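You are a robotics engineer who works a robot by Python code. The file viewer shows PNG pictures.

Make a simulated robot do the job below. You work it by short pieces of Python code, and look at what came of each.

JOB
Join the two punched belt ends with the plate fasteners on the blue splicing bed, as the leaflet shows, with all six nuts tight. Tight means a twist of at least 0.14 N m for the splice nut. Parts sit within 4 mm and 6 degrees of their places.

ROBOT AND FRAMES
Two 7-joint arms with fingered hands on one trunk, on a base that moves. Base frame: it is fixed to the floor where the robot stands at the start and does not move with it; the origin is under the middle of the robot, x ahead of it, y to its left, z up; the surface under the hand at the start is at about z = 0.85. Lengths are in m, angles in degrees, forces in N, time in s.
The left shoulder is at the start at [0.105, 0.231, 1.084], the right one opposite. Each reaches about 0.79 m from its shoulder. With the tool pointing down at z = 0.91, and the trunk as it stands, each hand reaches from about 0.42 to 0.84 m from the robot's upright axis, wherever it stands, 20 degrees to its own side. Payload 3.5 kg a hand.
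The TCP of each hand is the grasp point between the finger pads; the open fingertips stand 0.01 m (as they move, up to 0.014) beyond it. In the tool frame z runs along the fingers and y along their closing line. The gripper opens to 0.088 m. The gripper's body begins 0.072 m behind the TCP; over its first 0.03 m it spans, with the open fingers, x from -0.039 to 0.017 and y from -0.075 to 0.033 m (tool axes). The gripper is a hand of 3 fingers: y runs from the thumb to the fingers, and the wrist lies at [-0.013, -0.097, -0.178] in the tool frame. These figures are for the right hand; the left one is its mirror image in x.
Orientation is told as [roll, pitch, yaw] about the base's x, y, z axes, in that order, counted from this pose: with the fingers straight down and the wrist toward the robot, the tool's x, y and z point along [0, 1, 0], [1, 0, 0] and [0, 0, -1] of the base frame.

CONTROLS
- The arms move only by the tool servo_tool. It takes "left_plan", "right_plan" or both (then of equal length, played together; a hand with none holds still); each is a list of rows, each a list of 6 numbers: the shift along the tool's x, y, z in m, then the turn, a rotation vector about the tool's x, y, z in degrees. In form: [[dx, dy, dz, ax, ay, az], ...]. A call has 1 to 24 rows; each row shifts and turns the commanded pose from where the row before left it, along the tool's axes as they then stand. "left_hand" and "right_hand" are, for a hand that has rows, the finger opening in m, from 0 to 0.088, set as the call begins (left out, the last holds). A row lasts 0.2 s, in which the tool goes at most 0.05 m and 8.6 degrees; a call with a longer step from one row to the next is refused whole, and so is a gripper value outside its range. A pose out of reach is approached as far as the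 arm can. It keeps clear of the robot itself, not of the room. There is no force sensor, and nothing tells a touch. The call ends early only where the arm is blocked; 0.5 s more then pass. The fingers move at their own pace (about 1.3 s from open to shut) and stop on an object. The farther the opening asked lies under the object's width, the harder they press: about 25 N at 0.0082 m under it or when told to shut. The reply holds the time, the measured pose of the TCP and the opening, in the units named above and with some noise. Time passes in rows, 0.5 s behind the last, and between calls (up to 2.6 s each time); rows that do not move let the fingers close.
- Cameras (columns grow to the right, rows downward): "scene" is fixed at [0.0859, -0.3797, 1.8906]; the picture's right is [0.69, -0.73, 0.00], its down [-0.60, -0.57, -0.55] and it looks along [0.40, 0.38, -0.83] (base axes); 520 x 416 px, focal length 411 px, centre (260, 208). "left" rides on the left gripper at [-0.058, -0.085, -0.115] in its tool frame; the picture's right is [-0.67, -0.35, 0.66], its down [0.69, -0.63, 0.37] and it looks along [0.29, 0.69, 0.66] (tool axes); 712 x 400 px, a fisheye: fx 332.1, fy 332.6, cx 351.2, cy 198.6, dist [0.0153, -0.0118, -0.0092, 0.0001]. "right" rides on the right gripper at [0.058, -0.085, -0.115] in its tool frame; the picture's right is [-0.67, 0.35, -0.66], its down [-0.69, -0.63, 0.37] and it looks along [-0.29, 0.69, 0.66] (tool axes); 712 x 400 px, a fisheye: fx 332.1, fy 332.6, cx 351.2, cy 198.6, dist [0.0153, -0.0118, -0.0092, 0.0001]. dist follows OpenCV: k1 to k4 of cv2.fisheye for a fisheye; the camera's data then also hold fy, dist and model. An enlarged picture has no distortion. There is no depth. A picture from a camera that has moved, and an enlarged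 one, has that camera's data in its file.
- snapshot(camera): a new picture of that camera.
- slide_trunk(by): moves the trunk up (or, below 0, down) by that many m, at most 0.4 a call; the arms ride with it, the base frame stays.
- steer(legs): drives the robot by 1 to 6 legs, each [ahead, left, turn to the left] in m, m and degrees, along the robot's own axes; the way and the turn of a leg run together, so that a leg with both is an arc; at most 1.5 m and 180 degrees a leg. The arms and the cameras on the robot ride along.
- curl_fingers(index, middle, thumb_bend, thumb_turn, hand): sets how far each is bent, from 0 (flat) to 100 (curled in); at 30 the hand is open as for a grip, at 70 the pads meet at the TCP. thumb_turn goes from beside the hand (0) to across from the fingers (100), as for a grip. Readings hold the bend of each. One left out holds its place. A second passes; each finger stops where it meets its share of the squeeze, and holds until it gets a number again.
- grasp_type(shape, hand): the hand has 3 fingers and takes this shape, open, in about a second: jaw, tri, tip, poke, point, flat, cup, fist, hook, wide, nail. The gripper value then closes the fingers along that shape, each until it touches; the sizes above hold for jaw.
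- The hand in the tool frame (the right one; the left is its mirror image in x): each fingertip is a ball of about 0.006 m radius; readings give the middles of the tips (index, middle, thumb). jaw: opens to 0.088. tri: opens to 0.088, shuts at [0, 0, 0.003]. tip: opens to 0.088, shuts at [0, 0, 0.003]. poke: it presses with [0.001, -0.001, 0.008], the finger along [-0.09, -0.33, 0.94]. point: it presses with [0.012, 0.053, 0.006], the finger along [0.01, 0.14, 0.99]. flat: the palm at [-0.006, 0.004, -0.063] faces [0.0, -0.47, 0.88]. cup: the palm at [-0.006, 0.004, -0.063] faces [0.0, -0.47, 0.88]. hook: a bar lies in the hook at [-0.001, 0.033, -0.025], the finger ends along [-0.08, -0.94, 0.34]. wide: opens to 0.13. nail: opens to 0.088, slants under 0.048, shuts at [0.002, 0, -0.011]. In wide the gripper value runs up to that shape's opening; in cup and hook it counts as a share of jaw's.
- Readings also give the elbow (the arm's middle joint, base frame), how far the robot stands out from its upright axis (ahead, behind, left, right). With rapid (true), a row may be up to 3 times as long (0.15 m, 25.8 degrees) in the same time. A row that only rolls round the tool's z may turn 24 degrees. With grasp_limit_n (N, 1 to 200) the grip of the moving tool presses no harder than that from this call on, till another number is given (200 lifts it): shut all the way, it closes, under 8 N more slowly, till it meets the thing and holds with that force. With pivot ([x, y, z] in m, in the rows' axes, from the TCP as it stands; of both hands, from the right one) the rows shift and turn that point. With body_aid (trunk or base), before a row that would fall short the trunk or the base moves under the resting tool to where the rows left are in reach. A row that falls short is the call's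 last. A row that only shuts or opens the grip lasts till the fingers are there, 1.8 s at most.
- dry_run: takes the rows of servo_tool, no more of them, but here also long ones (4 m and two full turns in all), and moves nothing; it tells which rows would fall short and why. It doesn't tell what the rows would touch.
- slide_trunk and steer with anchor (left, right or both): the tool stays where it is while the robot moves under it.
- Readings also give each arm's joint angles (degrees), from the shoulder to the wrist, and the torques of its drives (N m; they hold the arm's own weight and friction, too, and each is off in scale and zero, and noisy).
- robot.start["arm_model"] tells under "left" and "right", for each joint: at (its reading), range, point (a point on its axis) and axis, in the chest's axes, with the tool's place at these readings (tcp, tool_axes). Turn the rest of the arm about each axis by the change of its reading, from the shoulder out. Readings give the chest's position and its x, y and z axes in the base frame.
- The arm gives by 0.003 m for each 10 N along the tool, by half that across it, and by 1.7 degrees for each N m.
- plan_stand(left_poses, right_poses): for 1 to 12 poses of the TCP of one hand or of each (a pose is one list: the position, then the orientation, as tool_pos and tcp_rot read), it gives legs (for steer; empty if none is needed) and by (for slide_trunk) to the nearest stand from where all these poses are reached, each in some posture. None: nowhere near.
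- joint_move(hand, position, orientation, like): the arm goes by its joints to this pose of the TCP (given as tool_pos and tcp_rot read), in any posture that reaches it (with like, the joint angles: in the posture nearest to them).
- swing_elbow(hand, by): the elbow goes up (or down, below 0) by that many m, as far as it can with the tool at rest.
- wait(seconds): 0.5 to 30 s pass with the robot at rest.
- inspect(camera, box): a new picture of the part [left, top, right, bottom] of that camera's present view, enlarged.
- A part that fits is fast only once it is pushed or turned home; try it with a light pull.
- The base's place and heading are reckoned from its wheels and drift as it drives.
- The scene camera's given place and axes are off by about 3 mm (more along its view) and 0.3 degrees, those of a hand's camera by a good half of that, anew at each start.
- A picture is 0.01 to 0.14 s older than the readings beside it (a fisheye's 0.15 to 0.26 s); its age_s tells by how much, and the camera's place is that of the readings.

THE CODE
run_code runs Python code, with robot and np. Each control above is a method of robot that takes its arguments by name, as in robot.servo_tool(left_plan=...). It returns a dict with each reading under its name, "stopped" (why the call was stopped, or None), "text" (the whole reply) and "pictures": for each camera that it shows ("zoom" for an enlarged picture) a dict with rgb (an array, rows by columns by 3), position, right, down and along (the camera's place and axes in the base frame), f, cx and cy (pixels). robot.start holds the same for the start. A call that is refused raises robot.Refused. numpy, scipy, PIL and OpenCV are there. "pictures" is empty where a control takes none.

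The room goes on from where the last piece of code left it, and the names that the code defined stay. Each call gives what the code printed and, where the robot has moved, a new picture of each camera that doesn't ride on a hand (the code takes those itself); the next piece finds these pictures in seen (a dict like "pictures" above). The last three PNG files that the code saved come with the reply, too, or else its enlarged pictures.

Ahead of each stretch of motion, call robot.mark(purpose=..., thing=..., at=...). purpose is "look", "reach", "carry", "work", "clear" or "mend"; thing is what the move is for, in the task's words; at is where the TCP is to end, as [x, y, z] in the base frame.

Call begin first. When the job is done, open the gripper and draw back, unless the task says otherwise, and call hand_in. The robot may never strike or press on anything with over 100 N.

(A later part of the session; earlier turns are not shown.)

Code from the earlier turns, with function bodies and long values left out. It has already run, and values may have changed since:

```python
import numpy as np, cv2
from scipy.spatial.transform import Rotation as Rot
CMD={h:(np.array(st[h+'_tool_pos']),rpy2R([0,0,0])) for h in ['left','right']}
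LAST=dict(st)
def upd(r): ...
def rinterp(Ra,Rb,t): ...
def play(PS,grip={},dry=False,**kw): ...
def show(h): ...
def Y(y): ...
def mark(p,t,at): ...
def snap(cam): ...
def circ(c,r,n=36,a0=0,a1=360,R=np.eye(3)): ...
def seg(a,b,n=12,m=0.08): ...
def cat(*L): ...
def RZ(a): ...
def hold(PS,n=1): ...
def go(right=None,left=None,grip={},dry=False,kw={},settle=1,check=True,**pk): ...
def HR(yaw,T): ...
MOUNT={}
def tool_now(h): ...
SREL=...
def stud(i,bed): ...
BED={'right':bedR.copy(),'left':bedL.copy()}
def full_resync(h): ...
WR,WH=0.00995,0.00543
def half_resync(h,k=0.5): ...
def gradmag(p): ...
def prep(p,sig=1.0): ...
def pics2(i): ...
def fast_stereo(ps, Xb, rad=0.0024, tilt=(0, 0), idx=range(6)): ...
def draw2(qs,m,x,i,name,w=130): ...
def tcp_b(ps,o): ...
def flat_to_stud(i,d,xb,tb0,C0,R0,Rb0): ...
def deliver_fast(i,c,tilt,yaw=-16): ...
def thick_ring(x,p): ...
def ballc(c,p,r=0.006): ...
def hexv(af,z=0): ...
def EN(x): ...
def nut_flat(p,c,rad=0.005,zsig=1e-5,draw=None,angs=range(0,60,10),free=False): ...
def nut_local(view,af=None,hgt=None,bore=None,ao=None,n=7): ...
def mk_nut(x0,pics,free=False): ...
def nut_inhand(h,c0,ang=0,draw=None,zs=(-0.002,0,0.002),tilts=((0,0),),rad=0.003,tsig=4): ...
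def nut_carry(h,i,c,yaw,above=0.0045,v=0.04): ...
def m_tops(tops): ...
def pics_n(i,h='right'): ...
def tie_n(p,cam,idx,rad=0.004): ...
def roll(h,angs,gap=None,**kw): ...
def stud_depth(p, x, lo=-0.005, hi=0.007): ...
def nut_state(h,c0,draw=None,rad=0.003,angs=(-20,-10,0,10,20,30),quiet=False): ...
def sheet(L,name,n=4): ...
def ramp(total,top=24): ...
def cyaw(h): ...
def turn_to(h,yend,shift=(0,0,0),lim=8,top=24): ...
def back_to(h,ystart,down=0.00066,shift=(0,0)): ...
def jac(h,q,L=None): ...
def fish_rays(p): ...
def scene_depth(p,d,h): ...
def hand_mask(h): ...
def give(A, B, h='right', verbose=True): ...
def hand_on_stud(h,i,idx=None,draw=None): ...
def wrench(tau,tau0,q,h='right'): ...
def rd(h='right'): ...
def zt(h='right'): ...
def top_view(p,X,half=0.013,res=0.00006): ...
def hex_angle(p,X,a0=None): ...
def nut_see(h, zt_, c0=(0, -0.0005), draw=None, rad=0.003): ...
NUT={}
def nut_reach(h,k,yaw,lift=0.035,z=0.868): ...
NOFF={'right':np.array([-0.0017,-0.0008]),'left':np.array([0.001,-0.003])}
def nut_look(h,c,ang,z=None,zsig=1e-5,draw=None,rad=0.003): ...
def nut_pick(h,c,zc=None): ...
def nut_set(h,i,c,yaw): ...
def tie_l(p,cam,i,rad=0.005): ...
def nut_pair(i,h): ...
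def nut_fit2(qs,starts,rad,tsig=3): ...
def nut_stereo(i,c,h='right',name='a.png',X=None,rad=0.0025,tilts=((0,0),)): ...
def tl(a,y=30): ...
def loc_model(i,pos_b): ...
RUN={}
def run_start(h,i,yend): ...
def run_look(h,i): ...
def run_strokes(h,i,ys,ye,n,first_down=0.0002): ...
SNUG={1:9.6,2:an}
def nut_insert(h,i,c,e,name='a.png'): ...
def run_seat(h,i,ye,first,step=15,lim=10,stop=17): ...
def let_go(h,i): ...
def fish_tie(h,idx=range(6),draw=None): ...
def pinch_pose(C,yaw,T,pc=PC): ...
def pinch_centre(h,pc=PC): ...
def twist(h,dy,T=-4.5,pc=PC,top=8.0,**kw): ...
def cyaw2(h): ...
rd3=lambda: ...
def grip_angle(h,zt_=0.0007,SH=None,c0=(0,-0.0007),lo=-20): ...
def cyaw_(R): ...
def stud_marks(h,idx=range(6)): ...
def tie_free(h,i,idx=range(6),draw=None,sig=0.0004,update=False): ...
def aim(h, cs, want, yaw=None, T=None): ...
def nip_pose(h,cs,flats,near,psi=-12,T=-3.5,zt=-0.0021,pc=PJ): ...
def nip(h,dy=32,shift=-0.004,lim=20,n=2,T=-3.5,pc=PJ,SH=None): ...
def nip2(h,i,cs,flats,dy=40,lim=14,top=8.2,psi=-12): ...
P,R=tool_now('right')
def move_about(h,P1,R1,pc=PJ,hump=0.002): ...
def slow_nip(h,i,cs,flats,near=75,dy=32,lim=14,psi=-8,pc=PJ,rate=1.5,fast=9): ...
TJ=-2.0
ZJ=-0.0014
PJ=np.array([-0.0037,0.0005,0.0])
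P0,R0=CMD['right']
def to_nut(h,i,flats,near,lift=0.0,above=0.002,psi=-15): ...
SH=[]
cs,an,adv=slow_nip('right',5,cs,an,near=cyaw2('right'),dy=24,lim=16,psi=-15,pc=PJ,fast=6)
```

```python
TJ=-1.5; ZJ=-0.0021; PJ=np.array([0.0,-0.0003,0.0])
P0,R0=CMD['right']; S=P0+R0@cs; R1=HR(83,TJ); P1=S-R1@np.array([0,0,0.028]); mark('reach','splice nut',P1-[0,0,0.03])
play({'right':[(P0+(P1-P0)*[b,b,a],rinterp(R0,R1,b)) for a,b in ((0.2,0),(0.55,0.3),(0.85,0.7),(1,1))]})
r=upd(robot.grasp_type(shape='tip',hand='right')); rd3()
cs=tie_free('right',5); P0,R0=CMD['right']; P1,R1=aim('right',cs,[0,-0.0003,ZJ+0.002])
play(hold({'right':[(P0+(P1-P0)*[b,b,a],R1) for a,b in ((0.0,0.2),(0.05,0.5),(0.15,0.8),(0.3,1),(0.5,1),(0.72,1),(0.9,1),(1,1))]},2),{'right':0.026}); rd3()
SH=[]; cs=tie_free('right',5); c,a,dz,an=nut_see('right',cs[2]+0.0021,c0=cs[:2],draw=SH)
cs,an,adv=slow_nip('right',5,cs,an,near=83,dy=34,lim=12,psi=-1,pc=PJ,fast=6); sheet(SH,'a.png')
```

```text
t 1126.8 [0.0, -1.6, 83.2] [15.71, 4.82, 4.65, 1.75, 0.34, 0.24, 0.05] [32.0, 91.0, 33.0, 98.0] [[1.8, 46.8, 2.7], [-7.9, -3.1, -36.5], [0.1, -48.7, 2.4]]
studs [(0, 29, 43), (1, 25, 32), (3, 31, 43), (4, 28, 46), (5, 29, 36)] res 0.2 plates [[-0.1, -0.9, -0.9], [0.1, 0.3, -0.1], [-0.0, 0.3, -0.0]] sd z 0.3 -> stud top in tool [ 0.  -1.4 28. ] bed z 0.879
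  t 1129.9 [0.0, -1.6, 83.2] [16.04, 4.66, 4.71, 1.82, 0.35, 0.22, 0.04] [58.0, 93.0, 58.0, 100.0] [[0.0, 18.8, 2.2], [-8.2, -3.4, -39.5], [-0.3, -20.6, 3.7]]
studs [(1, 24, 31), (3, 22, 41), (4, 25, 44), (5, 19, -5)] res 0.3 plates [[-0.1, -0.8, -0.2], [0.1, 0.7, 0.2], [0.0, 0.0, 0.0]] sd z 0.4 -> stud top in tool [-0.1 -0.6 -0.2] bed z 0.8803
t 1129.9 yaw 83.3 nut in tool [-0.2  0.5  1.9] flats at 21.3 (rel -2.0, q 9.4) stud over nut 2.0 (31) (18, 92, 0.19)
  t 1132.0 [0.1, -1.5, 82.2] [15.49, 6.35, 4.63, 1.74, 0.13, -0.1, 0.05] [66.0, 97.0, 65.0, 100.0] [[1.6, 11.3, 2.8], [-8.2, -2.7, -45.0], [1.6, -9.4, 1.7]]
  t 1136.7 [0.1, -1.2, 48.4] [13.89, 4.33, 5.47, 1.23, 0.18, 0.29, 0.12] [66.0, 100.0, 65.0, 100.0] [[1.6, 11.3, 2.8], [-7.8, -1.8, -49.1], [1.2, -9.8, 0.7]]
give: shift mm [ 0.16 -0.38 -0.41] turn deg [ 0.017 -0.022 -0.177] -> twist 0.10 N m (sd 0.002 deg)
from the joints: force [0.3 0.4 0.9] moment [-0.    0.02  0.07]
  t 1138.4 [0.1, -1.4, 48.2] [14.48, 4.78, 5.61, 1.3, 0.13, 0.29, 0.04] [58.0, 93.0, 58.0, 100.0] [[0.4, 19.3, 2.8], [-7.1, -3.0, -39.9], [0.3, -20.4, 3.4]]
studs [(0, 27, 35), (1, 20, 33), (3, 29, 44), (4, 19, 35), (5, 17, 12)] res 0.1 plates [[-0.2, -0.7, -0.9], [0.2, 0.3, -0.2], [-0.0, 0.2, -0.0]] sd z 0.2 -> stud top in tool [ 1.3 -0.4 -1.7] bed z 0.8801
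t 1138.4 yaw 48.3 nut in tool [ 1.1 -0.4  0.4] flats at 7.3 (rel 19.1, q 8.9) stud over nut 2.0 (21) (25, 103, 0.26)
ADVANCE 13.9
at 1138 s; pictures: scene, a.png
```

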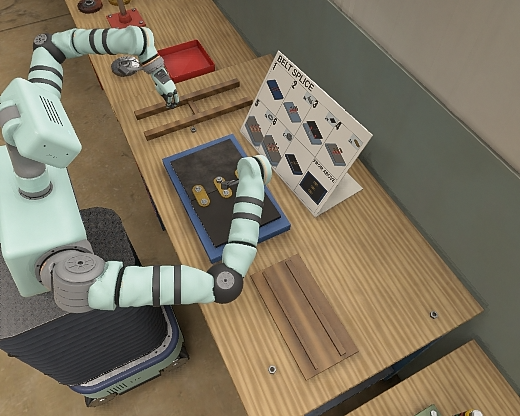

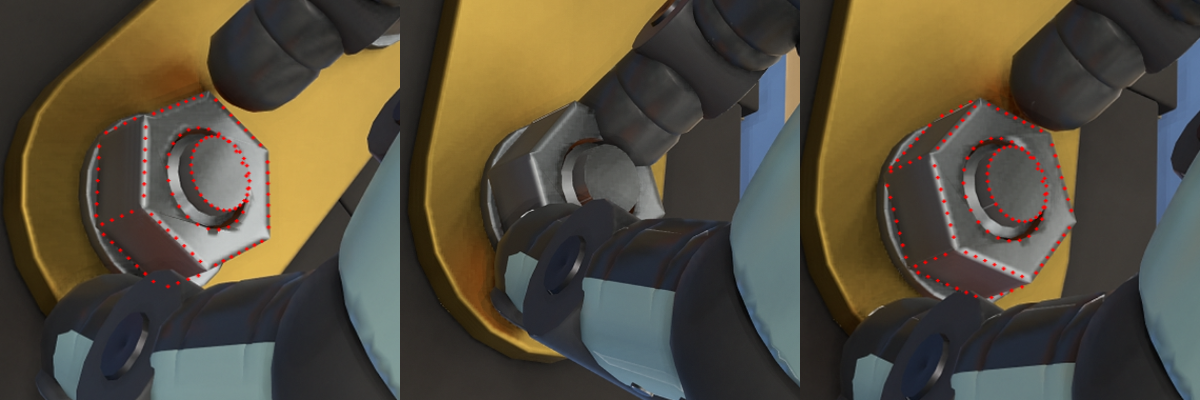

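```python
def slow_nip(h,i,cs,flats,near=75,dy=32,lim=14,psi=-8,pc=PJ,rate=1.5,fast=9,rest=2):
    (P1,R1),yw=nip_pose(h,cs,flats,near,psi=psi,T=TJ,zt=ZJ,pc=pc); big=abs(yw-cyaw2(h))>30; mark('work','splice nut',P1)
    if big:
        play(hold({h:move_about(h,P1+[0,0,0.0015],R1,pc=pc,hump=0.0005)},2)); cs=tie_free(h,i); P1,R1=aim(h,cs,[pc[0],pc[1],ZJ])
    play({h:move_about(h,P1,R1,pc=pc,hump=0.001)})
    roll(h,[0,0],gap=0.0,grasp_limit_n=lim); rd(h); C=pinch_centre(h,pc); y0=cyaw2(h)
    ys=list(np.linspace(0,fast,int(np.ceil(fast/max(3,rate)))+1)[1:])+list(np.linspace(fast,dy,int(round((dy-fast)/rate))+1)[1:]); ys+=[dy]*rest
    play({h:[pinch_pose(C,y0-a,TJ,pc) for a in ys]}); rd(h); B=snap(h); tau=LAST[h+'_joint torques']; qj=LAST[h+'_joint angles']; SH.append(zt(h))
    f=np.array(LAST[h+'_fingertips'])
    if f[2,1]>-0.005 or f[0,1]<0.005:
        P0,R0=CMD[h]; play(hold({h:[(P0+[0,0,z_],R0) for z_ in (0.004,0.009)]},2),{h:0.026})
    else:
        roll(h,[0,0,0],gap=0.026); y=give(snap(h),B,h); w=wrench(tau,LAST[h+'_joint torques'],qj,h)
    rd(h); cs=tie_free(h,i); c,a,dz,an=nut_see(h,cs[2]+0.0021,c0=cs[:2],draw=SH); adv=(flats-an+10)%60-10; print('ADVANCE %.1f'%adv); SNUG[i]=an; return cs,an,adv
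SH=[]; cs,an,adv=slow_nip('right',5,cs,an,near=68,dy=40,lim=12,psi=0,pc=PJ,rate=4,fast=8); sheet(SH,'a.png')
```

```text
t 1140.8 [0.3, -1.1, 67.3] [13.69, 5.18, 4.69, 1.54, 0.1, 0.04, -0.01] gap 0.0124 [[2.0, 9.7, 2.3], [-0.1, -8.8, 2.1]]
  t 1143.6 [0.3, -1.6, 27.7] [14.37, 5.31, 6.2, 1.04, 0.09, 0.25, 0.15] gap 0.0107 [[2.1, 8.8, 1.8], [-4.0, -9.1, 1.3]]
give: shift mm [ 0.25 -0.28 -0.48] turn deg [-0.042  0.022 -0.198] -> twist 0.12 N m (sd 0.002 deg)
from the joints: force [ 0.1 -1.5 -1.5] moment [-0.01  0.05  0.1 ]
  t 1145.2 [0.3, -1.6, 27.6] [13.91, 4.76, 5.86, 1.0, -0.04, 0.23, 0.04] gap 0.029 [[0.1, 19.0, 2.9], [0.6, -20.0, 1.7]]
studs [(1, 19, 40), (2, 16, 31), (4, 21, 39), (5, 20, 17)] res 0.5 plates [[0.0, -0.0, -0.0], [0.1, -0.0, -0.1], [-0.1, 0.0, -0.0]] sd z 0.2 -> stud top in tool [-0.7 -1.2 -2. ] bed z 0.8805
t 1145.2 yaw 27.6 nut in tool [-0.5 -1.3  0.1] flats at 6.5 (rel -21.1, q 8.3) stud over nut 2.3 (45) (25, 103, 0.31)
ADVANCE 0.9
at 1145 s; pictures: scene, a.png
```

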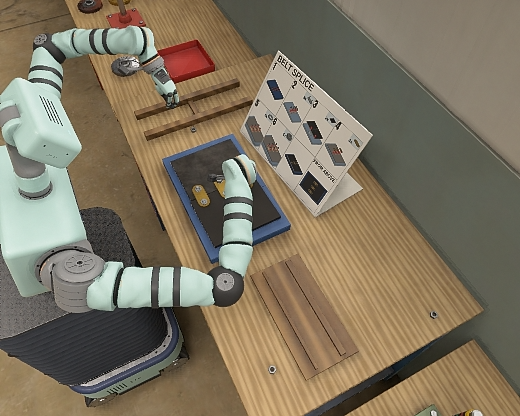

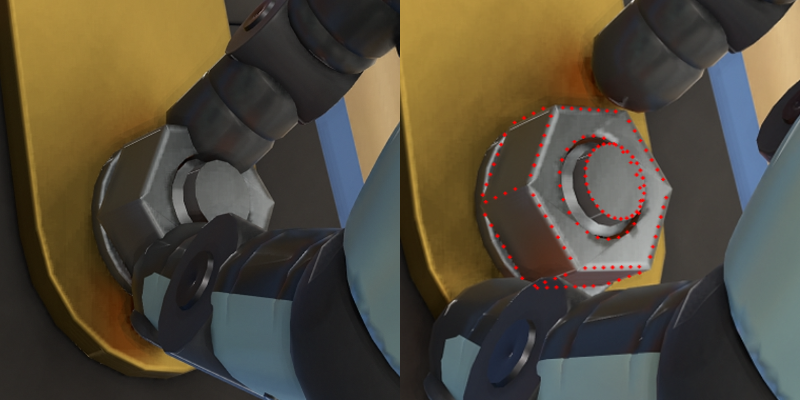

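```python
cs=tie_free('right',5,sig=0.0005,update=False)
def nut_reach(h,k,yaw,lift=0.035,z=0.868):
    half_resync(h); P0,R0=CMD[h]; R1=Y(yaw); Pg=np.r_[NUT[k][:2]+NOFF[h],z]; mark('reach','splice nut',Pg-[0,0,0.009])
    zt=max(P0[2]+lift,0.94)
    go(**{h:[(np.r_[P0[:2],zt],rinterp(R0,R1,0.05)),(np.r_[Pg[:2],zt-0.01],R1),(Pg,R1)]},v=0.045,v0=0.01,v1=0.005,acc=0.012,blend=0.03,settle=2,grip={h:0.028} if abs(LAST[h+'_finger_gap']-0.028)>0.006 else {})
    return nut_look(h,np.r_[Pg[:2],0.8575],NUT[k][3],0.8575,draw='a.png',rad=0.005)
def nut_carry(h,i,c,yaw,above=0.0045,v=0.04):
    half_resync(h); P0,R0=CMD[h]; R1=Y(yaw); S=stud(i,BED[h]); Pt=S+[0,0,0.008+above]-R1@c; mark('carry','splice nut',Pt)
    zt=Pt[2]+0.018
    go(**{h:[(np.r_[P0[:2],zt],rinterp(R0,R1,0.15)),(np.r_[Pt[:2],zt],rinterp(R0,R1,0.97)),(Pt,R1)]},v=v,v0=0.01,v1=0.004,acc=0.011,blend=0.025,settle=2)
def loc_model(i,pos_b):
    j=(i+3)%6; S=SREL[i]; v=pos_b-S; v[2]=0; v/=np.linalg.norm(v); s=np.array([-v[1],v[0],0]); az=np.degrees(np.arctan2(v[1],v[0]))
    L=[circ(S-[0,0,0.0103],WR,64),circ(S-[0,0,0.0121],WR,20,az-65,az+65),circ(SREL[j],0.0039,24)]
    for sg in (-1,1): L.append(seg(S+sg*0.005*s-[0,0,0.0098],S+sg*0.005*s-[0,0,0.002],10))
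    return cat(*L)
BED['right']=np.array([0.5453,0.1992,0.8800,-20.0]); BED['left']=np.array([0.5468,0.2003,0.8809,-20.0])
NOFF['right']=np.array([0.0,-0.0008])
xN,c=nut_reach('right',4,NUT[4][3]); print(LAST['right_fingertips'])
assert np.abs(c[:2]).max()<0.005
c=nut_pick('right',c); print(c)
nut_carry('right',4,c,25,above=0.0045)
x,e,q,e0,ties=nut_stereo(4,c,name='b.png',rad=0.003)
cs=tie_free('right',4,idx=[0,1,2,3,5]); P,R=tool_now('right'); print('from the stud marks',(RZ(20)@R@(c-cs)*1000).round(1))
```

```text
studs [(1, 18, 40), (2, 15, 31), (4, 19, 39), (5, 20, 17)] res 0.6 plates [[0.0, -0.0, -0.0], [0.1, -0.0, -0.3], [-0.1, 0.0, -0.0]] sd z 0.2 -> stud top in tool [-0.7 -1.2 -2. ] bed z 0.8804
right t 1149.8 [0.2656, -0.2564, 0.8713] [-0.4, 0.4, 34.1] gap 0.029 err [-3.4 -1.4  2.3] [-0.32  0.17 -0.21]
fit inliers/total/med (28, 92, 0.13)
nut [ 0.2679 -0.2549  0.8575 34.132 ] in tool [-0.4  2.5 12.8] yaw 34.0
[[0.0001, 0.019, 0.0029], [-0.0073, -0.0035, -0.0399], [0.0006, -0.02, 0.0017]]
clock: 1150.9
left_tool_pos: [0.5986, 0.4773, 1.003]
left_tcp_rot: [-0.5, 0.7, -85.6]
left_finger_gap: 0.0001
left_shape: jaw
left_bend: [74.0, 73.0, 75.0, 100.0]
left_fingertips: [[-0.0043, -0.0069, -0.0002], [0.0096, -0.003, 0.0003], [0.0005, 0.0089, -0.0029]]
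left_joint angles: [71.3, 95.0, -40.6, 111.7, 143.9, -79.0, -6.2]
left_joint torques: [9.95, 5.94, 8.82, -2.07, 0.07, 0.33, 0.04]
left_elbow: [0.4339, 0.8025, 1.1297]
right_tool_pos: [0.2668, -0.2556, 0.8709]
right_tcp_rot: [-0.3, 0.6, 33.9]
right_finger_gap: 0.029
right_shape: tip
right_bend: [58.0, 93.0, 57.0, 100.0]
right_fingertips: [[0.0001, 0.019, 0.0029], [-0.0073, -0.0035, -0.0399], [0.0006, -0.02, 0.0017]]
right_joint angles: [132.2, 115.5, -142.4, 85.6, 164.2, -70.3, -66.0]
right_joint torques: [4.69, -5.12, 5.26, -1.12, 0.32, 0.0, 0.05]
right_elbow: [-0.015, -0.1438, 1.1452]
right hand out of reach, approached as far as the arm can: row 1 (row 1: joint 3, 5 at its end (1 is at the shoulder); short by 0.007 m and 0.0 degrees)
right joints allow a turn about the tool's z of: [160.0, 0.0]
trunk travel left (down, up): [-0.154, 0.3]
robot x, y, heading: [0.0652, 0.3875, -20.6]
stands out: [0.504, 0.255, 0.584, 0.673]
chest position: [0.1052, 0.3729, 1.0718]
chest axes: [[0.9097, -0.3399, -0.2385], [0.3501, 0.9367, 0.0005], [0.2233, -0.0839, 0.9711]]
Traceback (most recent call last):
  File "code283", line 20, in <module>
    c=nut_pick('right',c); print(c)
  File "code238", line 5, in nut_pick
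    play({h:[(P0+d*[1,1,a],R0) for a in (0.4,0.75,1.0)]}); show(h)
    ~~~~^^^^^^^^^^^^^^^^^^^^^^^^^^^^^^^^^^^^^^^^^^^^^^^^^
  File "code15", line 53, in play
    print(r['text']); raise RuntimeError('move ended short')
                      ^^^^^^^^^^^^^^^^^^^^^^^^^^^^^^^^^^^^^^
RuntimeError: move ended short
at 1151 s; pictures: scene, a.png
```

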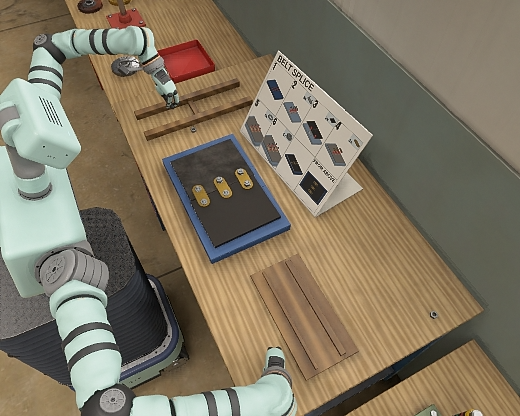

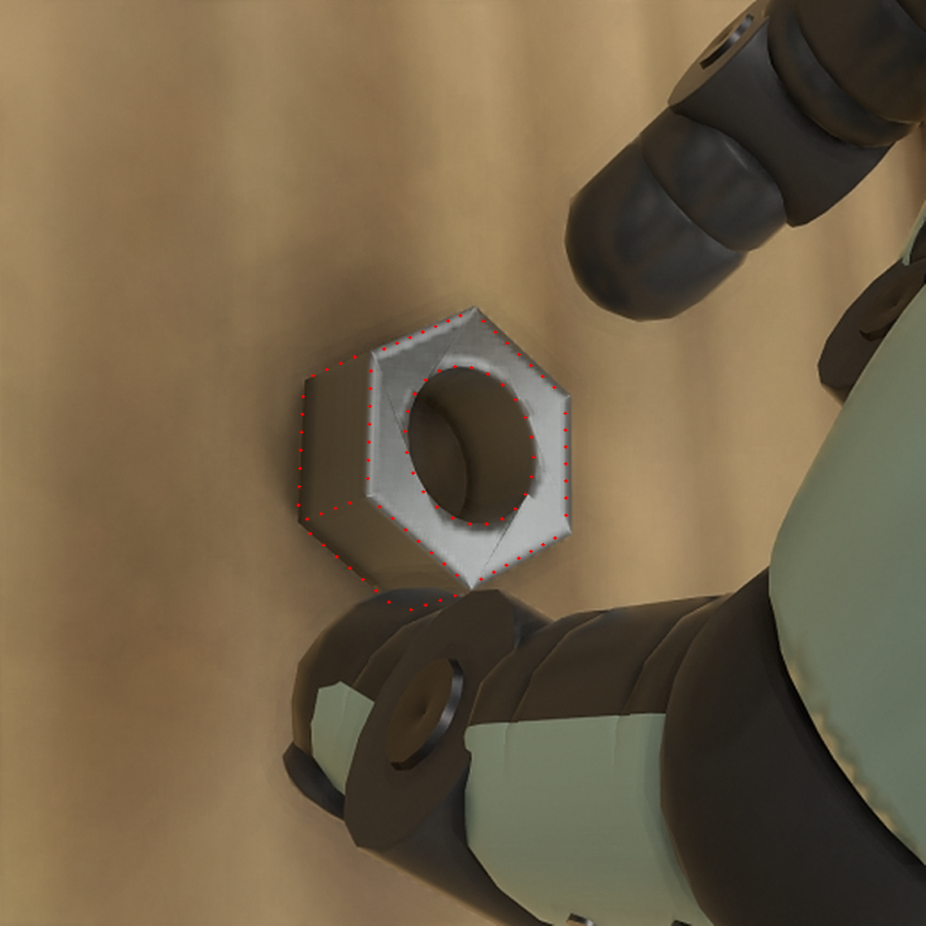

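```python
import inspect as _i
from PIL import Image
ps={c:robot.snapshot(camera=c)['pictures'][c] for c in ['scene','left','right']}
for c,p in ps.items():
    Image.fromarray(p['rgb']).resize((p['rgb'].shape[1]*2,p['rgb'].shape[0]*2),Image.LANCZOS).save(f'{c}_now.png')
```

```text
at 1151 s; pictures: scene_now.png, left_now.png, right_now.png
```

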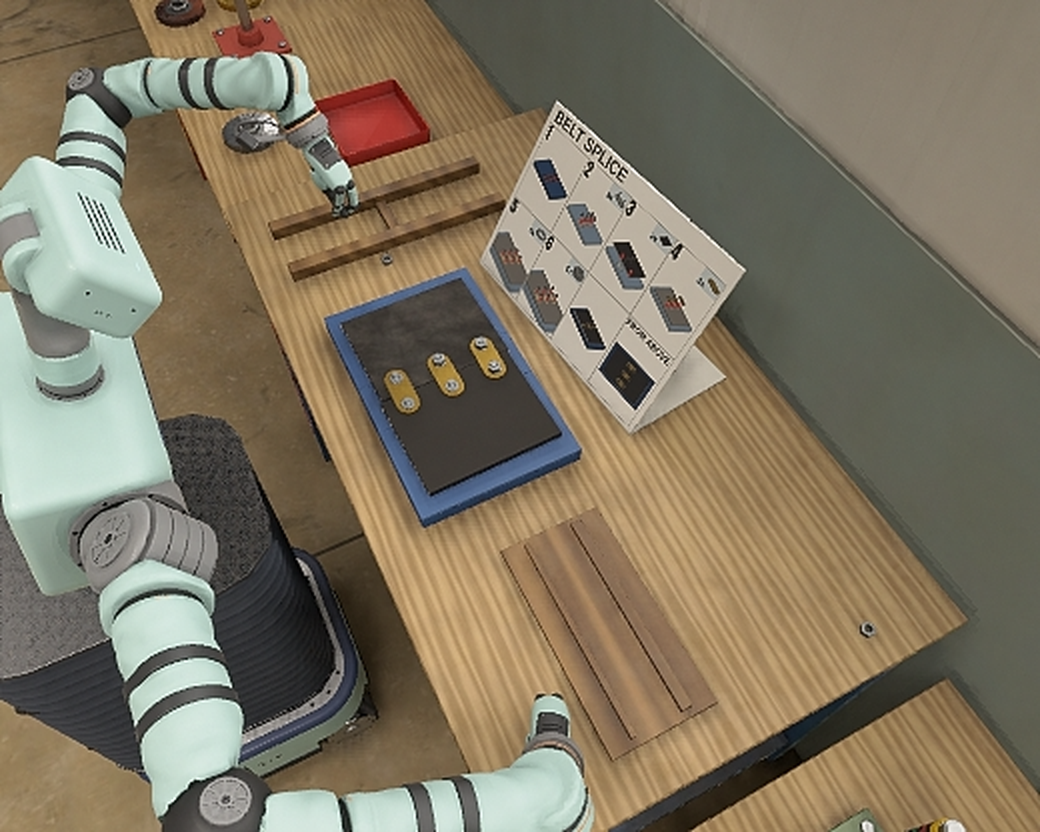

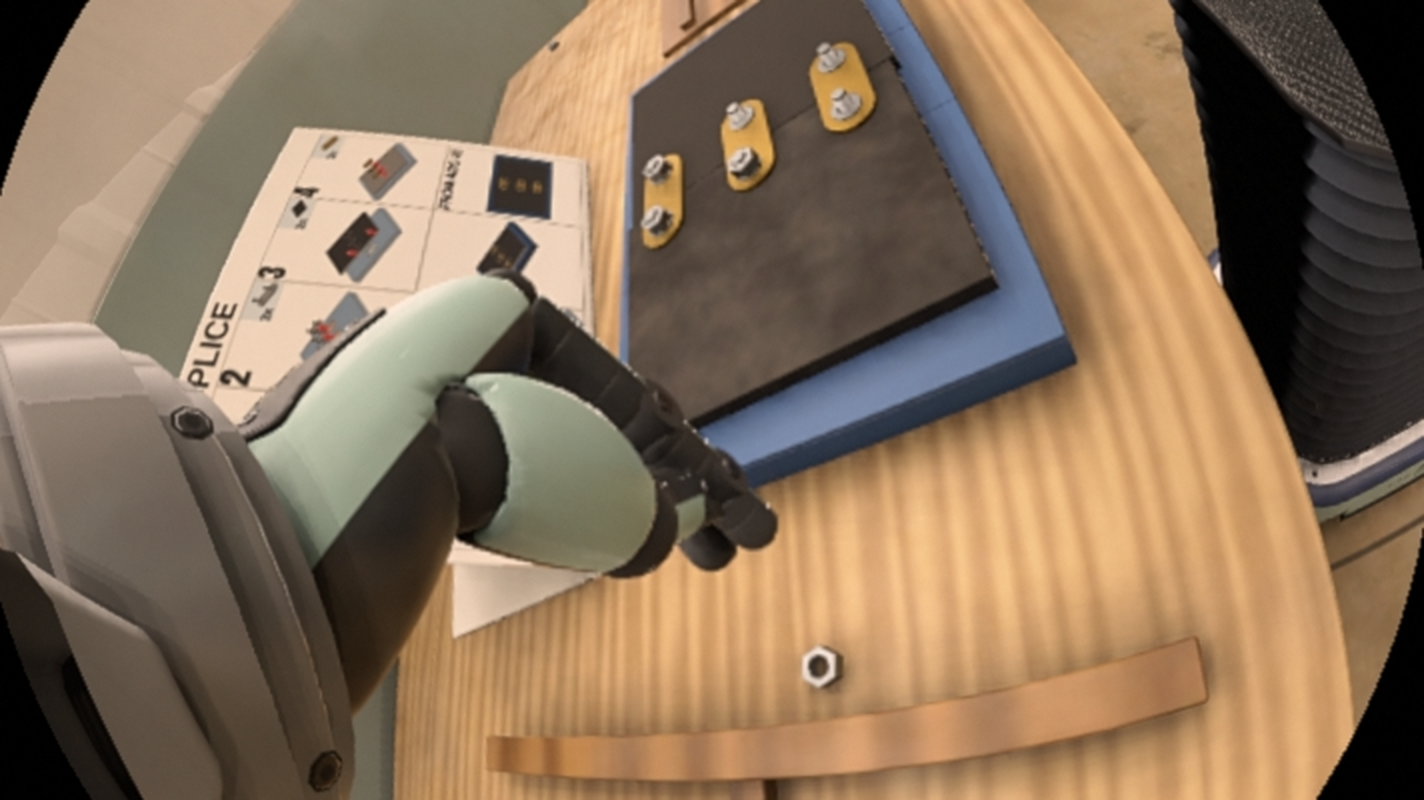

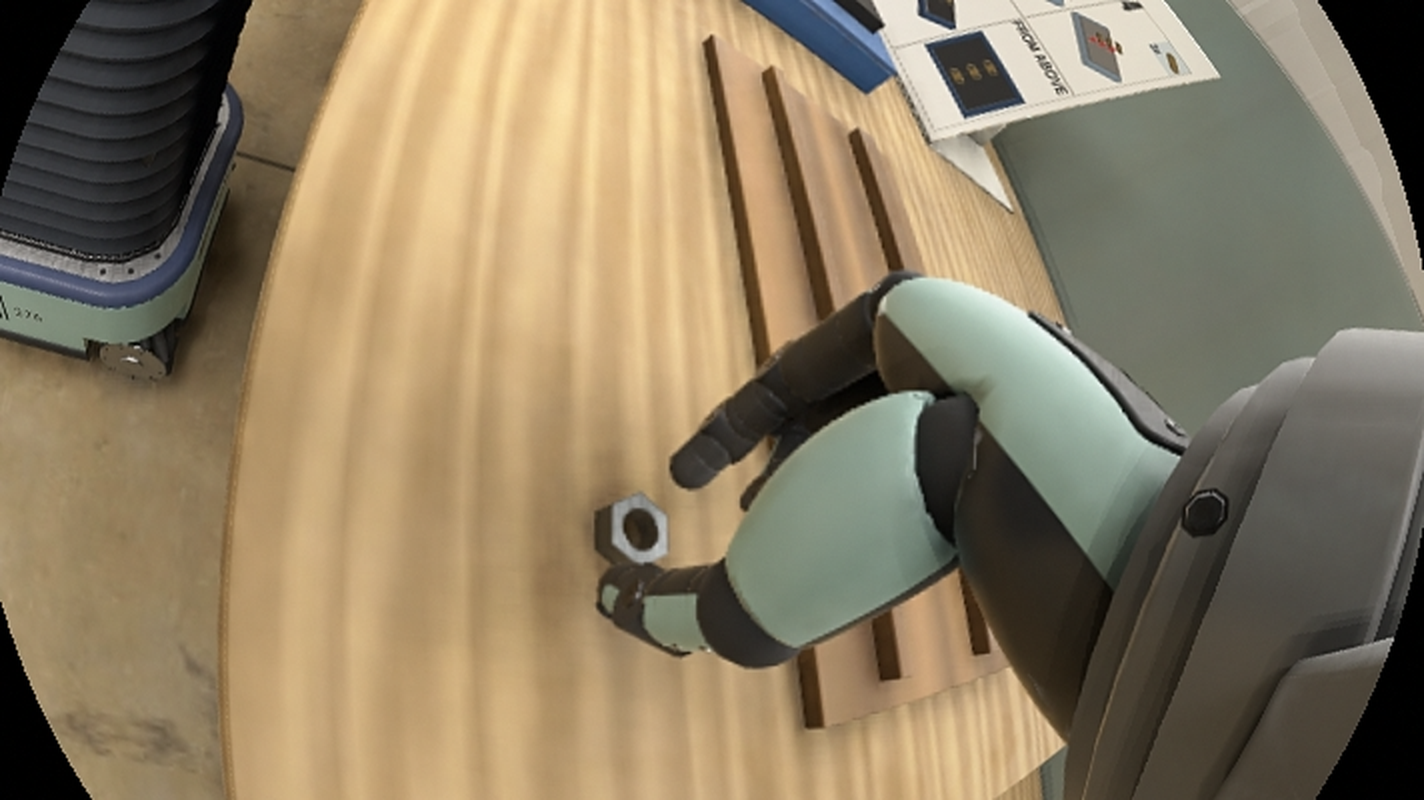

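```python
h='right'; full_resync(h)
x,c=nut_look(h,np.array([0.2679,-0.2549,0.8575]),34.1,0.8575,draw='a.png',rad=0.004)
P0,R0=CMD[h]; R1=Y(x[3]-60); Pg=np.r_[x[:2],0.8665]
go(right=[(Pg,R1),(Pg-[0,0,0.008],R1),(Pg+[0,0,0.01],R1),(np.r_[Pg[:2],0.935],R1)],dry=True)
```

```text
fit inliers/total/med (34, 92, 0.16)
nut [ 0.2681 -0.2551  0.8575 34.3177] in tool [-0.2  0.3 12.4] yaw 34.1
12 rows: ['every row is in reach']
at 1151 s; pictures: scene, a.png
```

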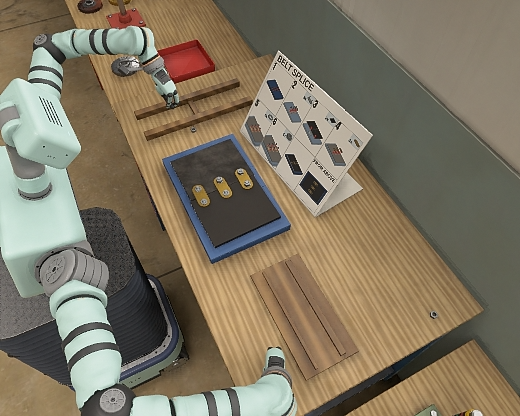

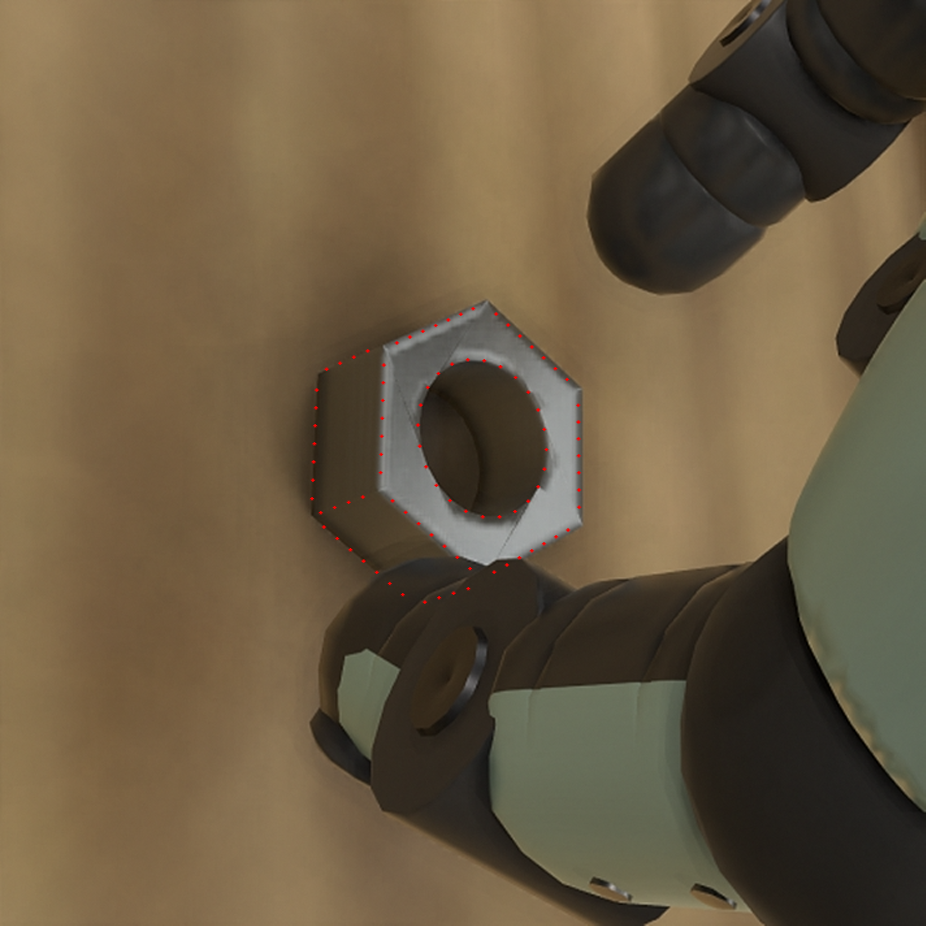

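```python
h='right'; P0,R0=CMD[h]; R1=Y(x[3]-60); Pg=np.r_[x[:2]+NOFF[h]*0,0.868]
mark('reach','splice nut',Pg-[0,0,0.009])
n=4
rows=[list(R0.T@(Pg-P0)/n)+[0,0,15]]
PS=[(P0+(Pg-P0)*(k+1)/8,rinterp(R0,R1,(k+1)/8)) for k in range(8)]
play(hold({h:PS},2)); show(h)
x,c=nut_look(h,x[:3],x[3],0.8575,draw='a.png',rad=0.004)
print(LAST['right_joint angles'])
```

```text
right t 1153.1 [0.2656, -0.2549, 0.8694] [-0.4, -0.1, -25.8] gap 0.029 err [-1.  -1.1  2.6] [-0.52  0.09 -0.07]
fit inliers/total/med (24, 92, 0.3)
nut [ 0.2693 -0.2566  0.8575 34.4808] in tool [ 0.7  2.1 13.1] yaw -25.8
[105.5, 127.2, -114.8, 113.9, 95.9, -36.5, 25.5]
at 1153 s; pictures: scene, a.png
```

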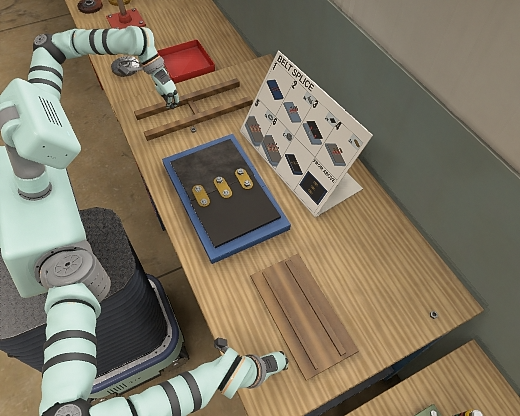

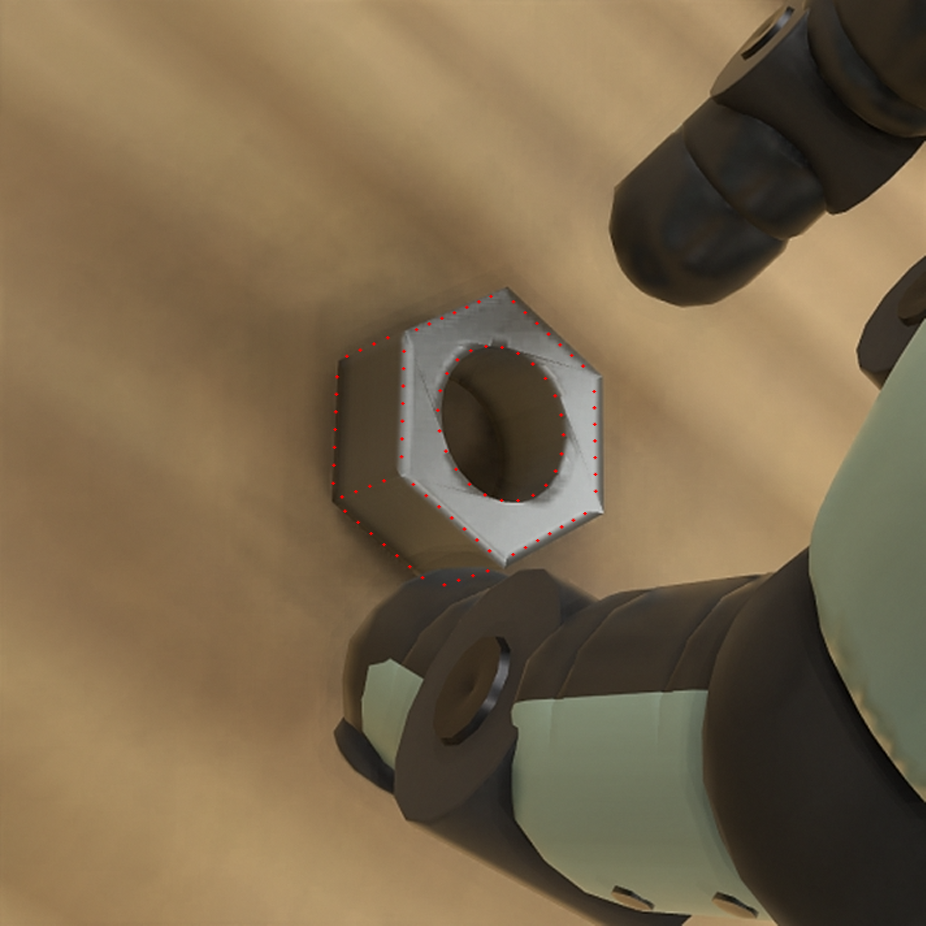

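```python
h='right'; o=MOUNT[h][0]; zc=0.0121
c1=o+(c-o)*(zc-o[2])/(c[2]-o[2]); print(c1*1000)
mark('reach','splice nut',CMD[h][0]-[0,0,0.011])
c=nut_pick(h,c1,zc=zc); print(c*1000)
```

```text
[ 1.0936  1.4476 12.1   ]
right t 1154.1 [0.2684, -0.2535, 0.86] [-0.4, -0.2, -25.7] gap 0.0283 err [-0.7  0.2  1.9] [-0.54 -0.04 -0.13]
right t 1154.8 [0.2687, -0.2531, 0.8597] [-0.4, -0.1, -25.7] gap 0.0191 err [-0.5  0.7  1.7] [-0.54 -0.03 -0.12]
[64.0, 98.0, 62.0, 100.0] [[0.0013, 0.0142, 0.0026], [-0.0066, -0.0023, -0.0456], [0.0001, -0.0134, 0.0028]]
right t 1155.7 [0.2686, -0.2538, 0.8692] [-0.5, -0.1, -25.7] gap 0.0163 err [0.2 0.7 1.2] [-0.53  0.01 -0.03]
nut in tool [-0.4  0.1  3.3] ang 0.0 axis lean (deg, tool x,y) [2.3 3.2] (23, 92, 0.32)
[-0.1065 -0.26    2.7663]
at 1156 s; pictures: scene, c.png
```

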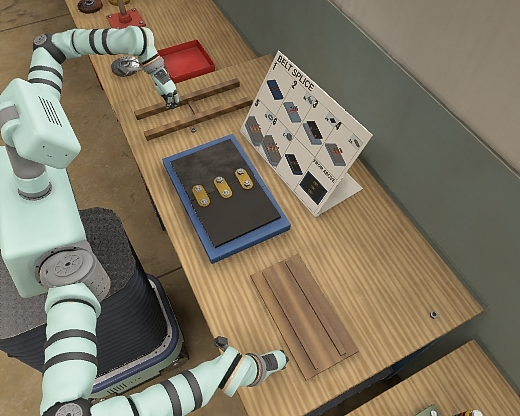

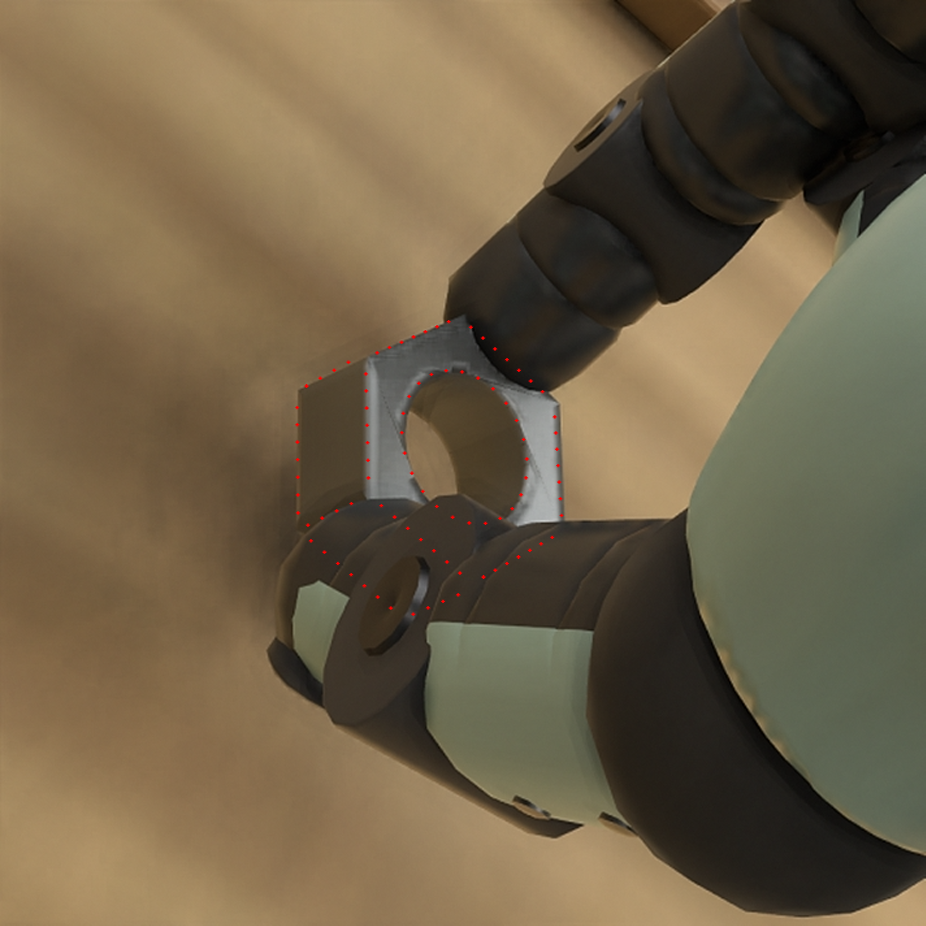

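```python
h='right'; i=4
nut_carry(h,i,c,15); rd(h)
x,e,q,e0,ties=nut_stereo(i,c,h,name='a.png')
```

```text
right t 1160.4 [0.5351, 0.1745, 0.9225] [0.0, -0.1, 14.9] gap 0.0153 err [-1.2 -0.8 -0.5] [ 0.16 -0.05 -0.19]
  t 1160.4 [0.0, -0.1, 14.9] [12.0, 3.81, 5.45, -1.46, -0.17, 0.11, 0.01] gap 0.0153 [[1.1, 11.4, 2.4], [0.3, -13.1, 3.3]]
ties [(array([  0.5446,   0.1979,   0.8811, -19.3191]), 54), (array([  0.5485,   0.1958,   0.8781, -20.2265]), 45)]
nut top - stud top [-1.9  0.1 11.9] ang -0.9 tilt [-0.8 -0.6] (67, 195, 0.26) hand alone [-0.9  0.4 10.9]
at 1160 s; pictures: scene, a.png
```

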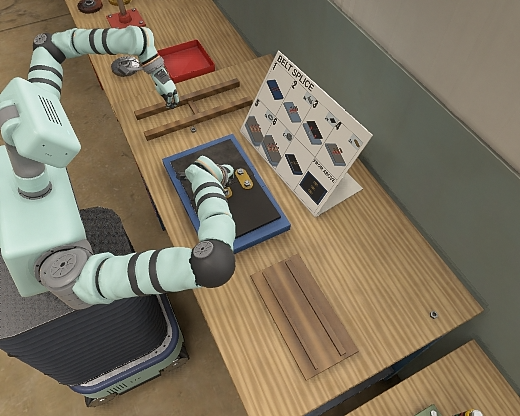

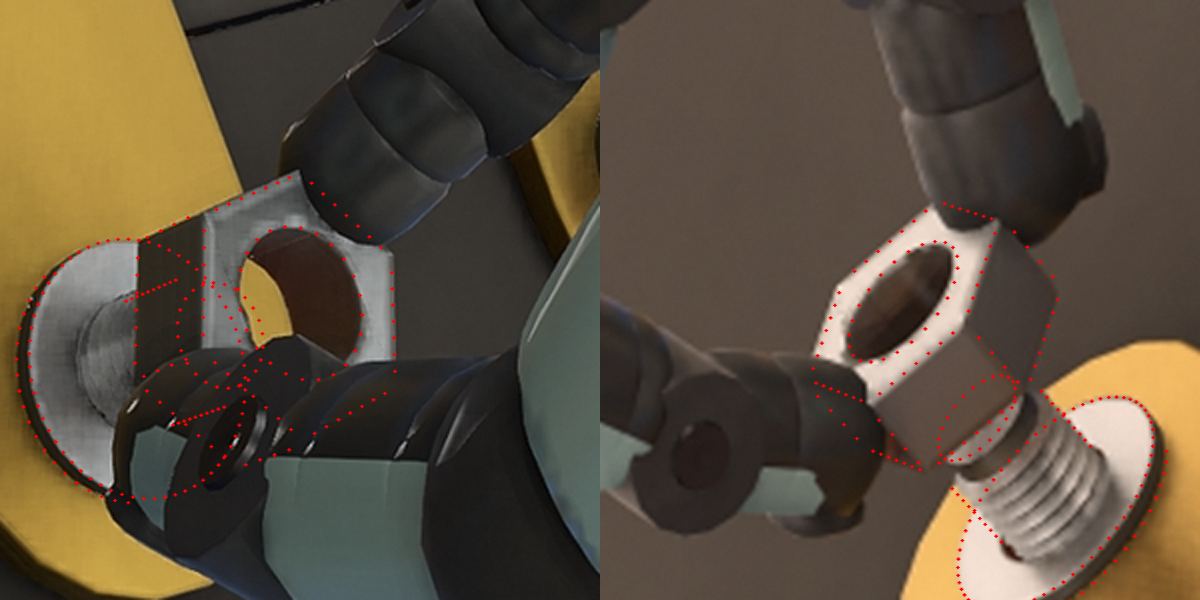

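```python
em=0.6*e+0.4*e0
x,e,q,e0,ties=nut_insert(h,i,c,em); rd(h)
```

```text
right t 1161.9 [0.5374, 0.1747, 0.9137] [0.0, 0.0, 14.8] gap 0.0153 err [-0.5  2.2 -0.9] [ 0.22  0.05 -0.2 ]
[12.56, 3.92, 5.08, -0.72, -0.02, -0.08, 0.01]
ties [(array([  0.5451,   0.201 ,   0.8794, -19.3653]), 55), (array([  0.5488,   0.1927,   0.8762, -20.3146]), 38)]
nut top - stud top [-0.9  1.   5.2] ang -1.1 tilt [-0.3 -0.9] (70, 195, 0.28) hand alone [0.7 0.  4.4]
  t 1161.9 [0.0, 0.0, 14.8] [12.56, 3.92, 5.08, -0.72, -0.02, -0.08, 0.01] gap 0.0153 [[1.3, 13.3, 3.1], [1.3, -12.7, 1.5]]
at 1162 s; pictures: scene, a.png
```

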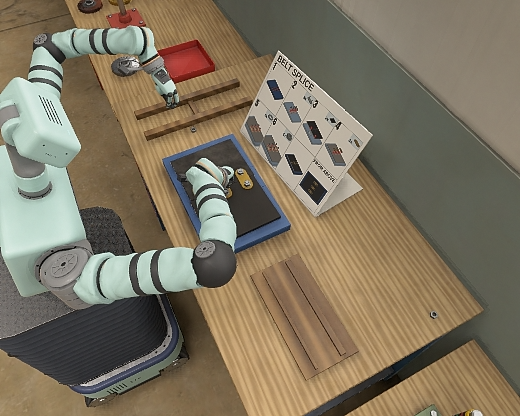

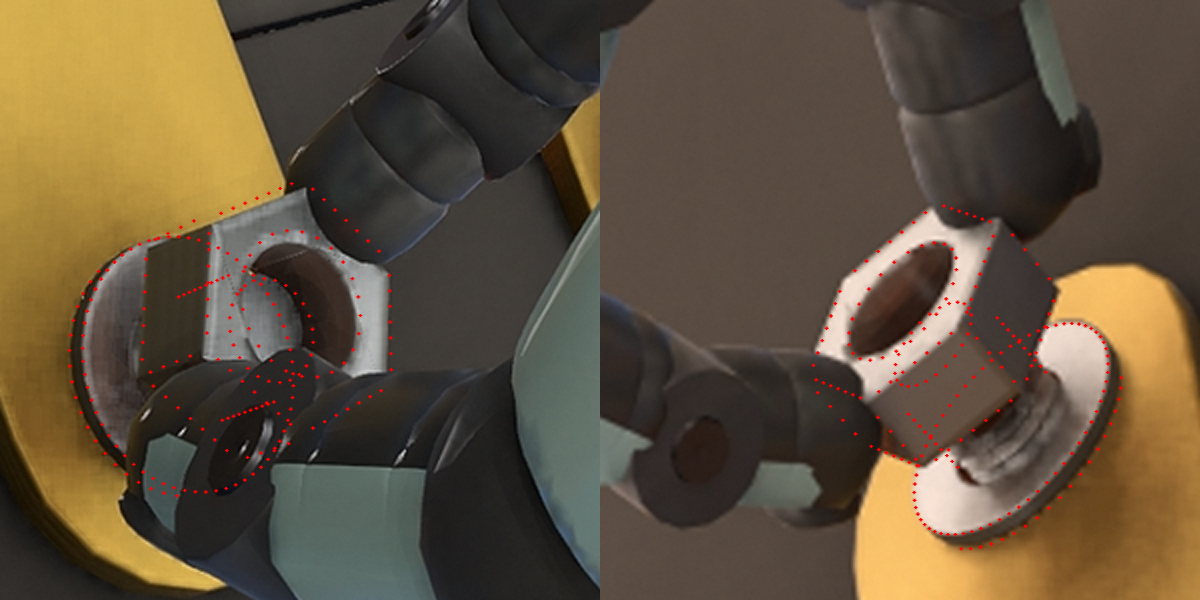

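```python
x,e,q,e0,ties=nut_stereo(i,c-[0,0,0.001],h,name='a.png',tilts=((0,0),(5,0),(-5,0),(0,5),(0,-5))); rd(h)
```

```text
ties [(array([  0.5451,   0.201 ,   0.8795, -19.376 ]), 55), (array([  0.5488,   0.193 ,   0.8763, -20.3814]), 41)]
nut top - stud top [-1.   0.3  4.9] ang -4.1 tilt [-0.1  1.2] (60, 184, 0.34) hand alone [0.8 0.1 4.3]
  t 1161.9 [0.0, 0.0, 14.8] [12.56, 3.92, 5.08, -0.72, -0.02, -0.08, 0.01] gap 0.0153 [[1.3, 13.3, 3.1], [1.3, -12.7, 1.5]]
at 1162 s; pictures: a.png
```

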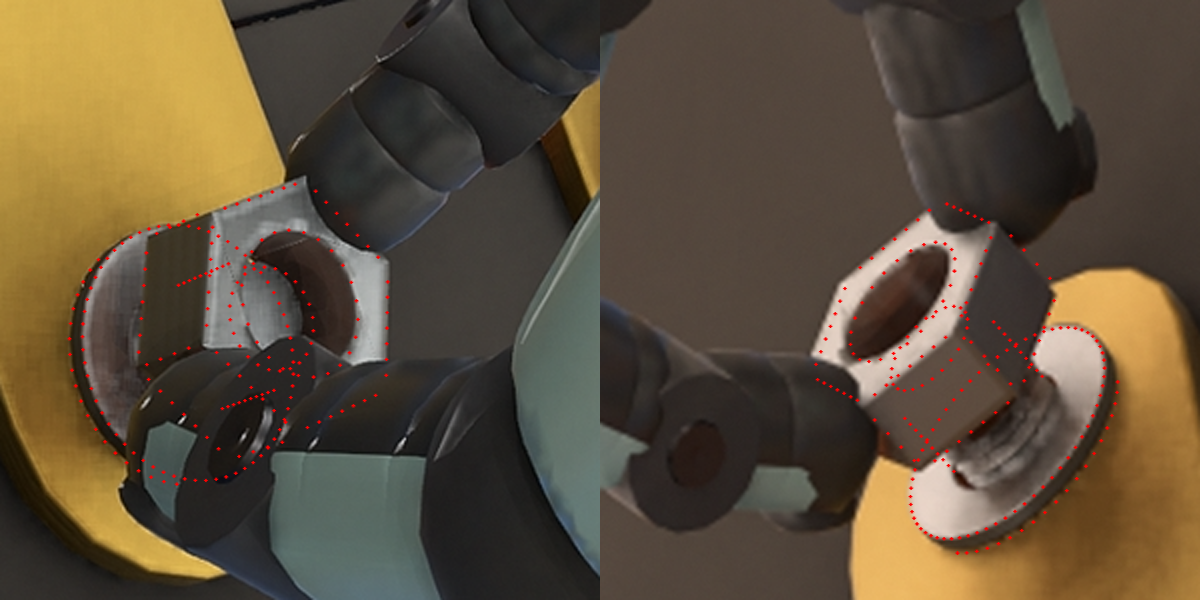

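```python
mark('work','splice nut',CMD[h][0]-[0,0,0.006])
y0=cyaw(h); rr=ramp(y0+66,16); print(rr)
rows=[[0,0,0.0008,0,0,0]]+[[0,0,0.0004/len(rr),0,0,a] for a in rr]
roll(h,rows,grasp_limit_n=8); RUN[i]=dict(ang=y0+66-3,obs=[],ztop=0.0007,last=-66+3,SH=[]); rd(h)
roll(h,[0,0]); 
x,e,q,e0,ties=nut_stereo(i,c-[0,0,0.001],h,name='a.png')
```

```text
[np.float64(8.73529411764706), np.float64(15.882352941176471), np.float64(15.882352941176471), np.float64(15.882352941176471), np.float64(15.882352941176471), np.float64(8.73529411764706)]
  t 1163.7 [-0.1, 0.0, -66.2] [12.17, 4.67, 3.29, -1.84, 0.13, -0.3, -0.03] gap 0.0124 [[-0.6, 11.1, 3.3], [0.0, -13.7, 1.5]]
ties [(array([  0.5468,   0.2003,   0.8827, -19.8326]), 58), (array([  0.5484,   0.2006,   0.8809, -20.238 ]), 28)]
nut top - stud top [ 0.2 -0.6  1.2] ang 4.2 tilt [-0.9 -0.3] (51, 184, 0.37) hand alone [ 0.2 -2.4  1.6]
at 1164 s; pictures: scene, a.png
```

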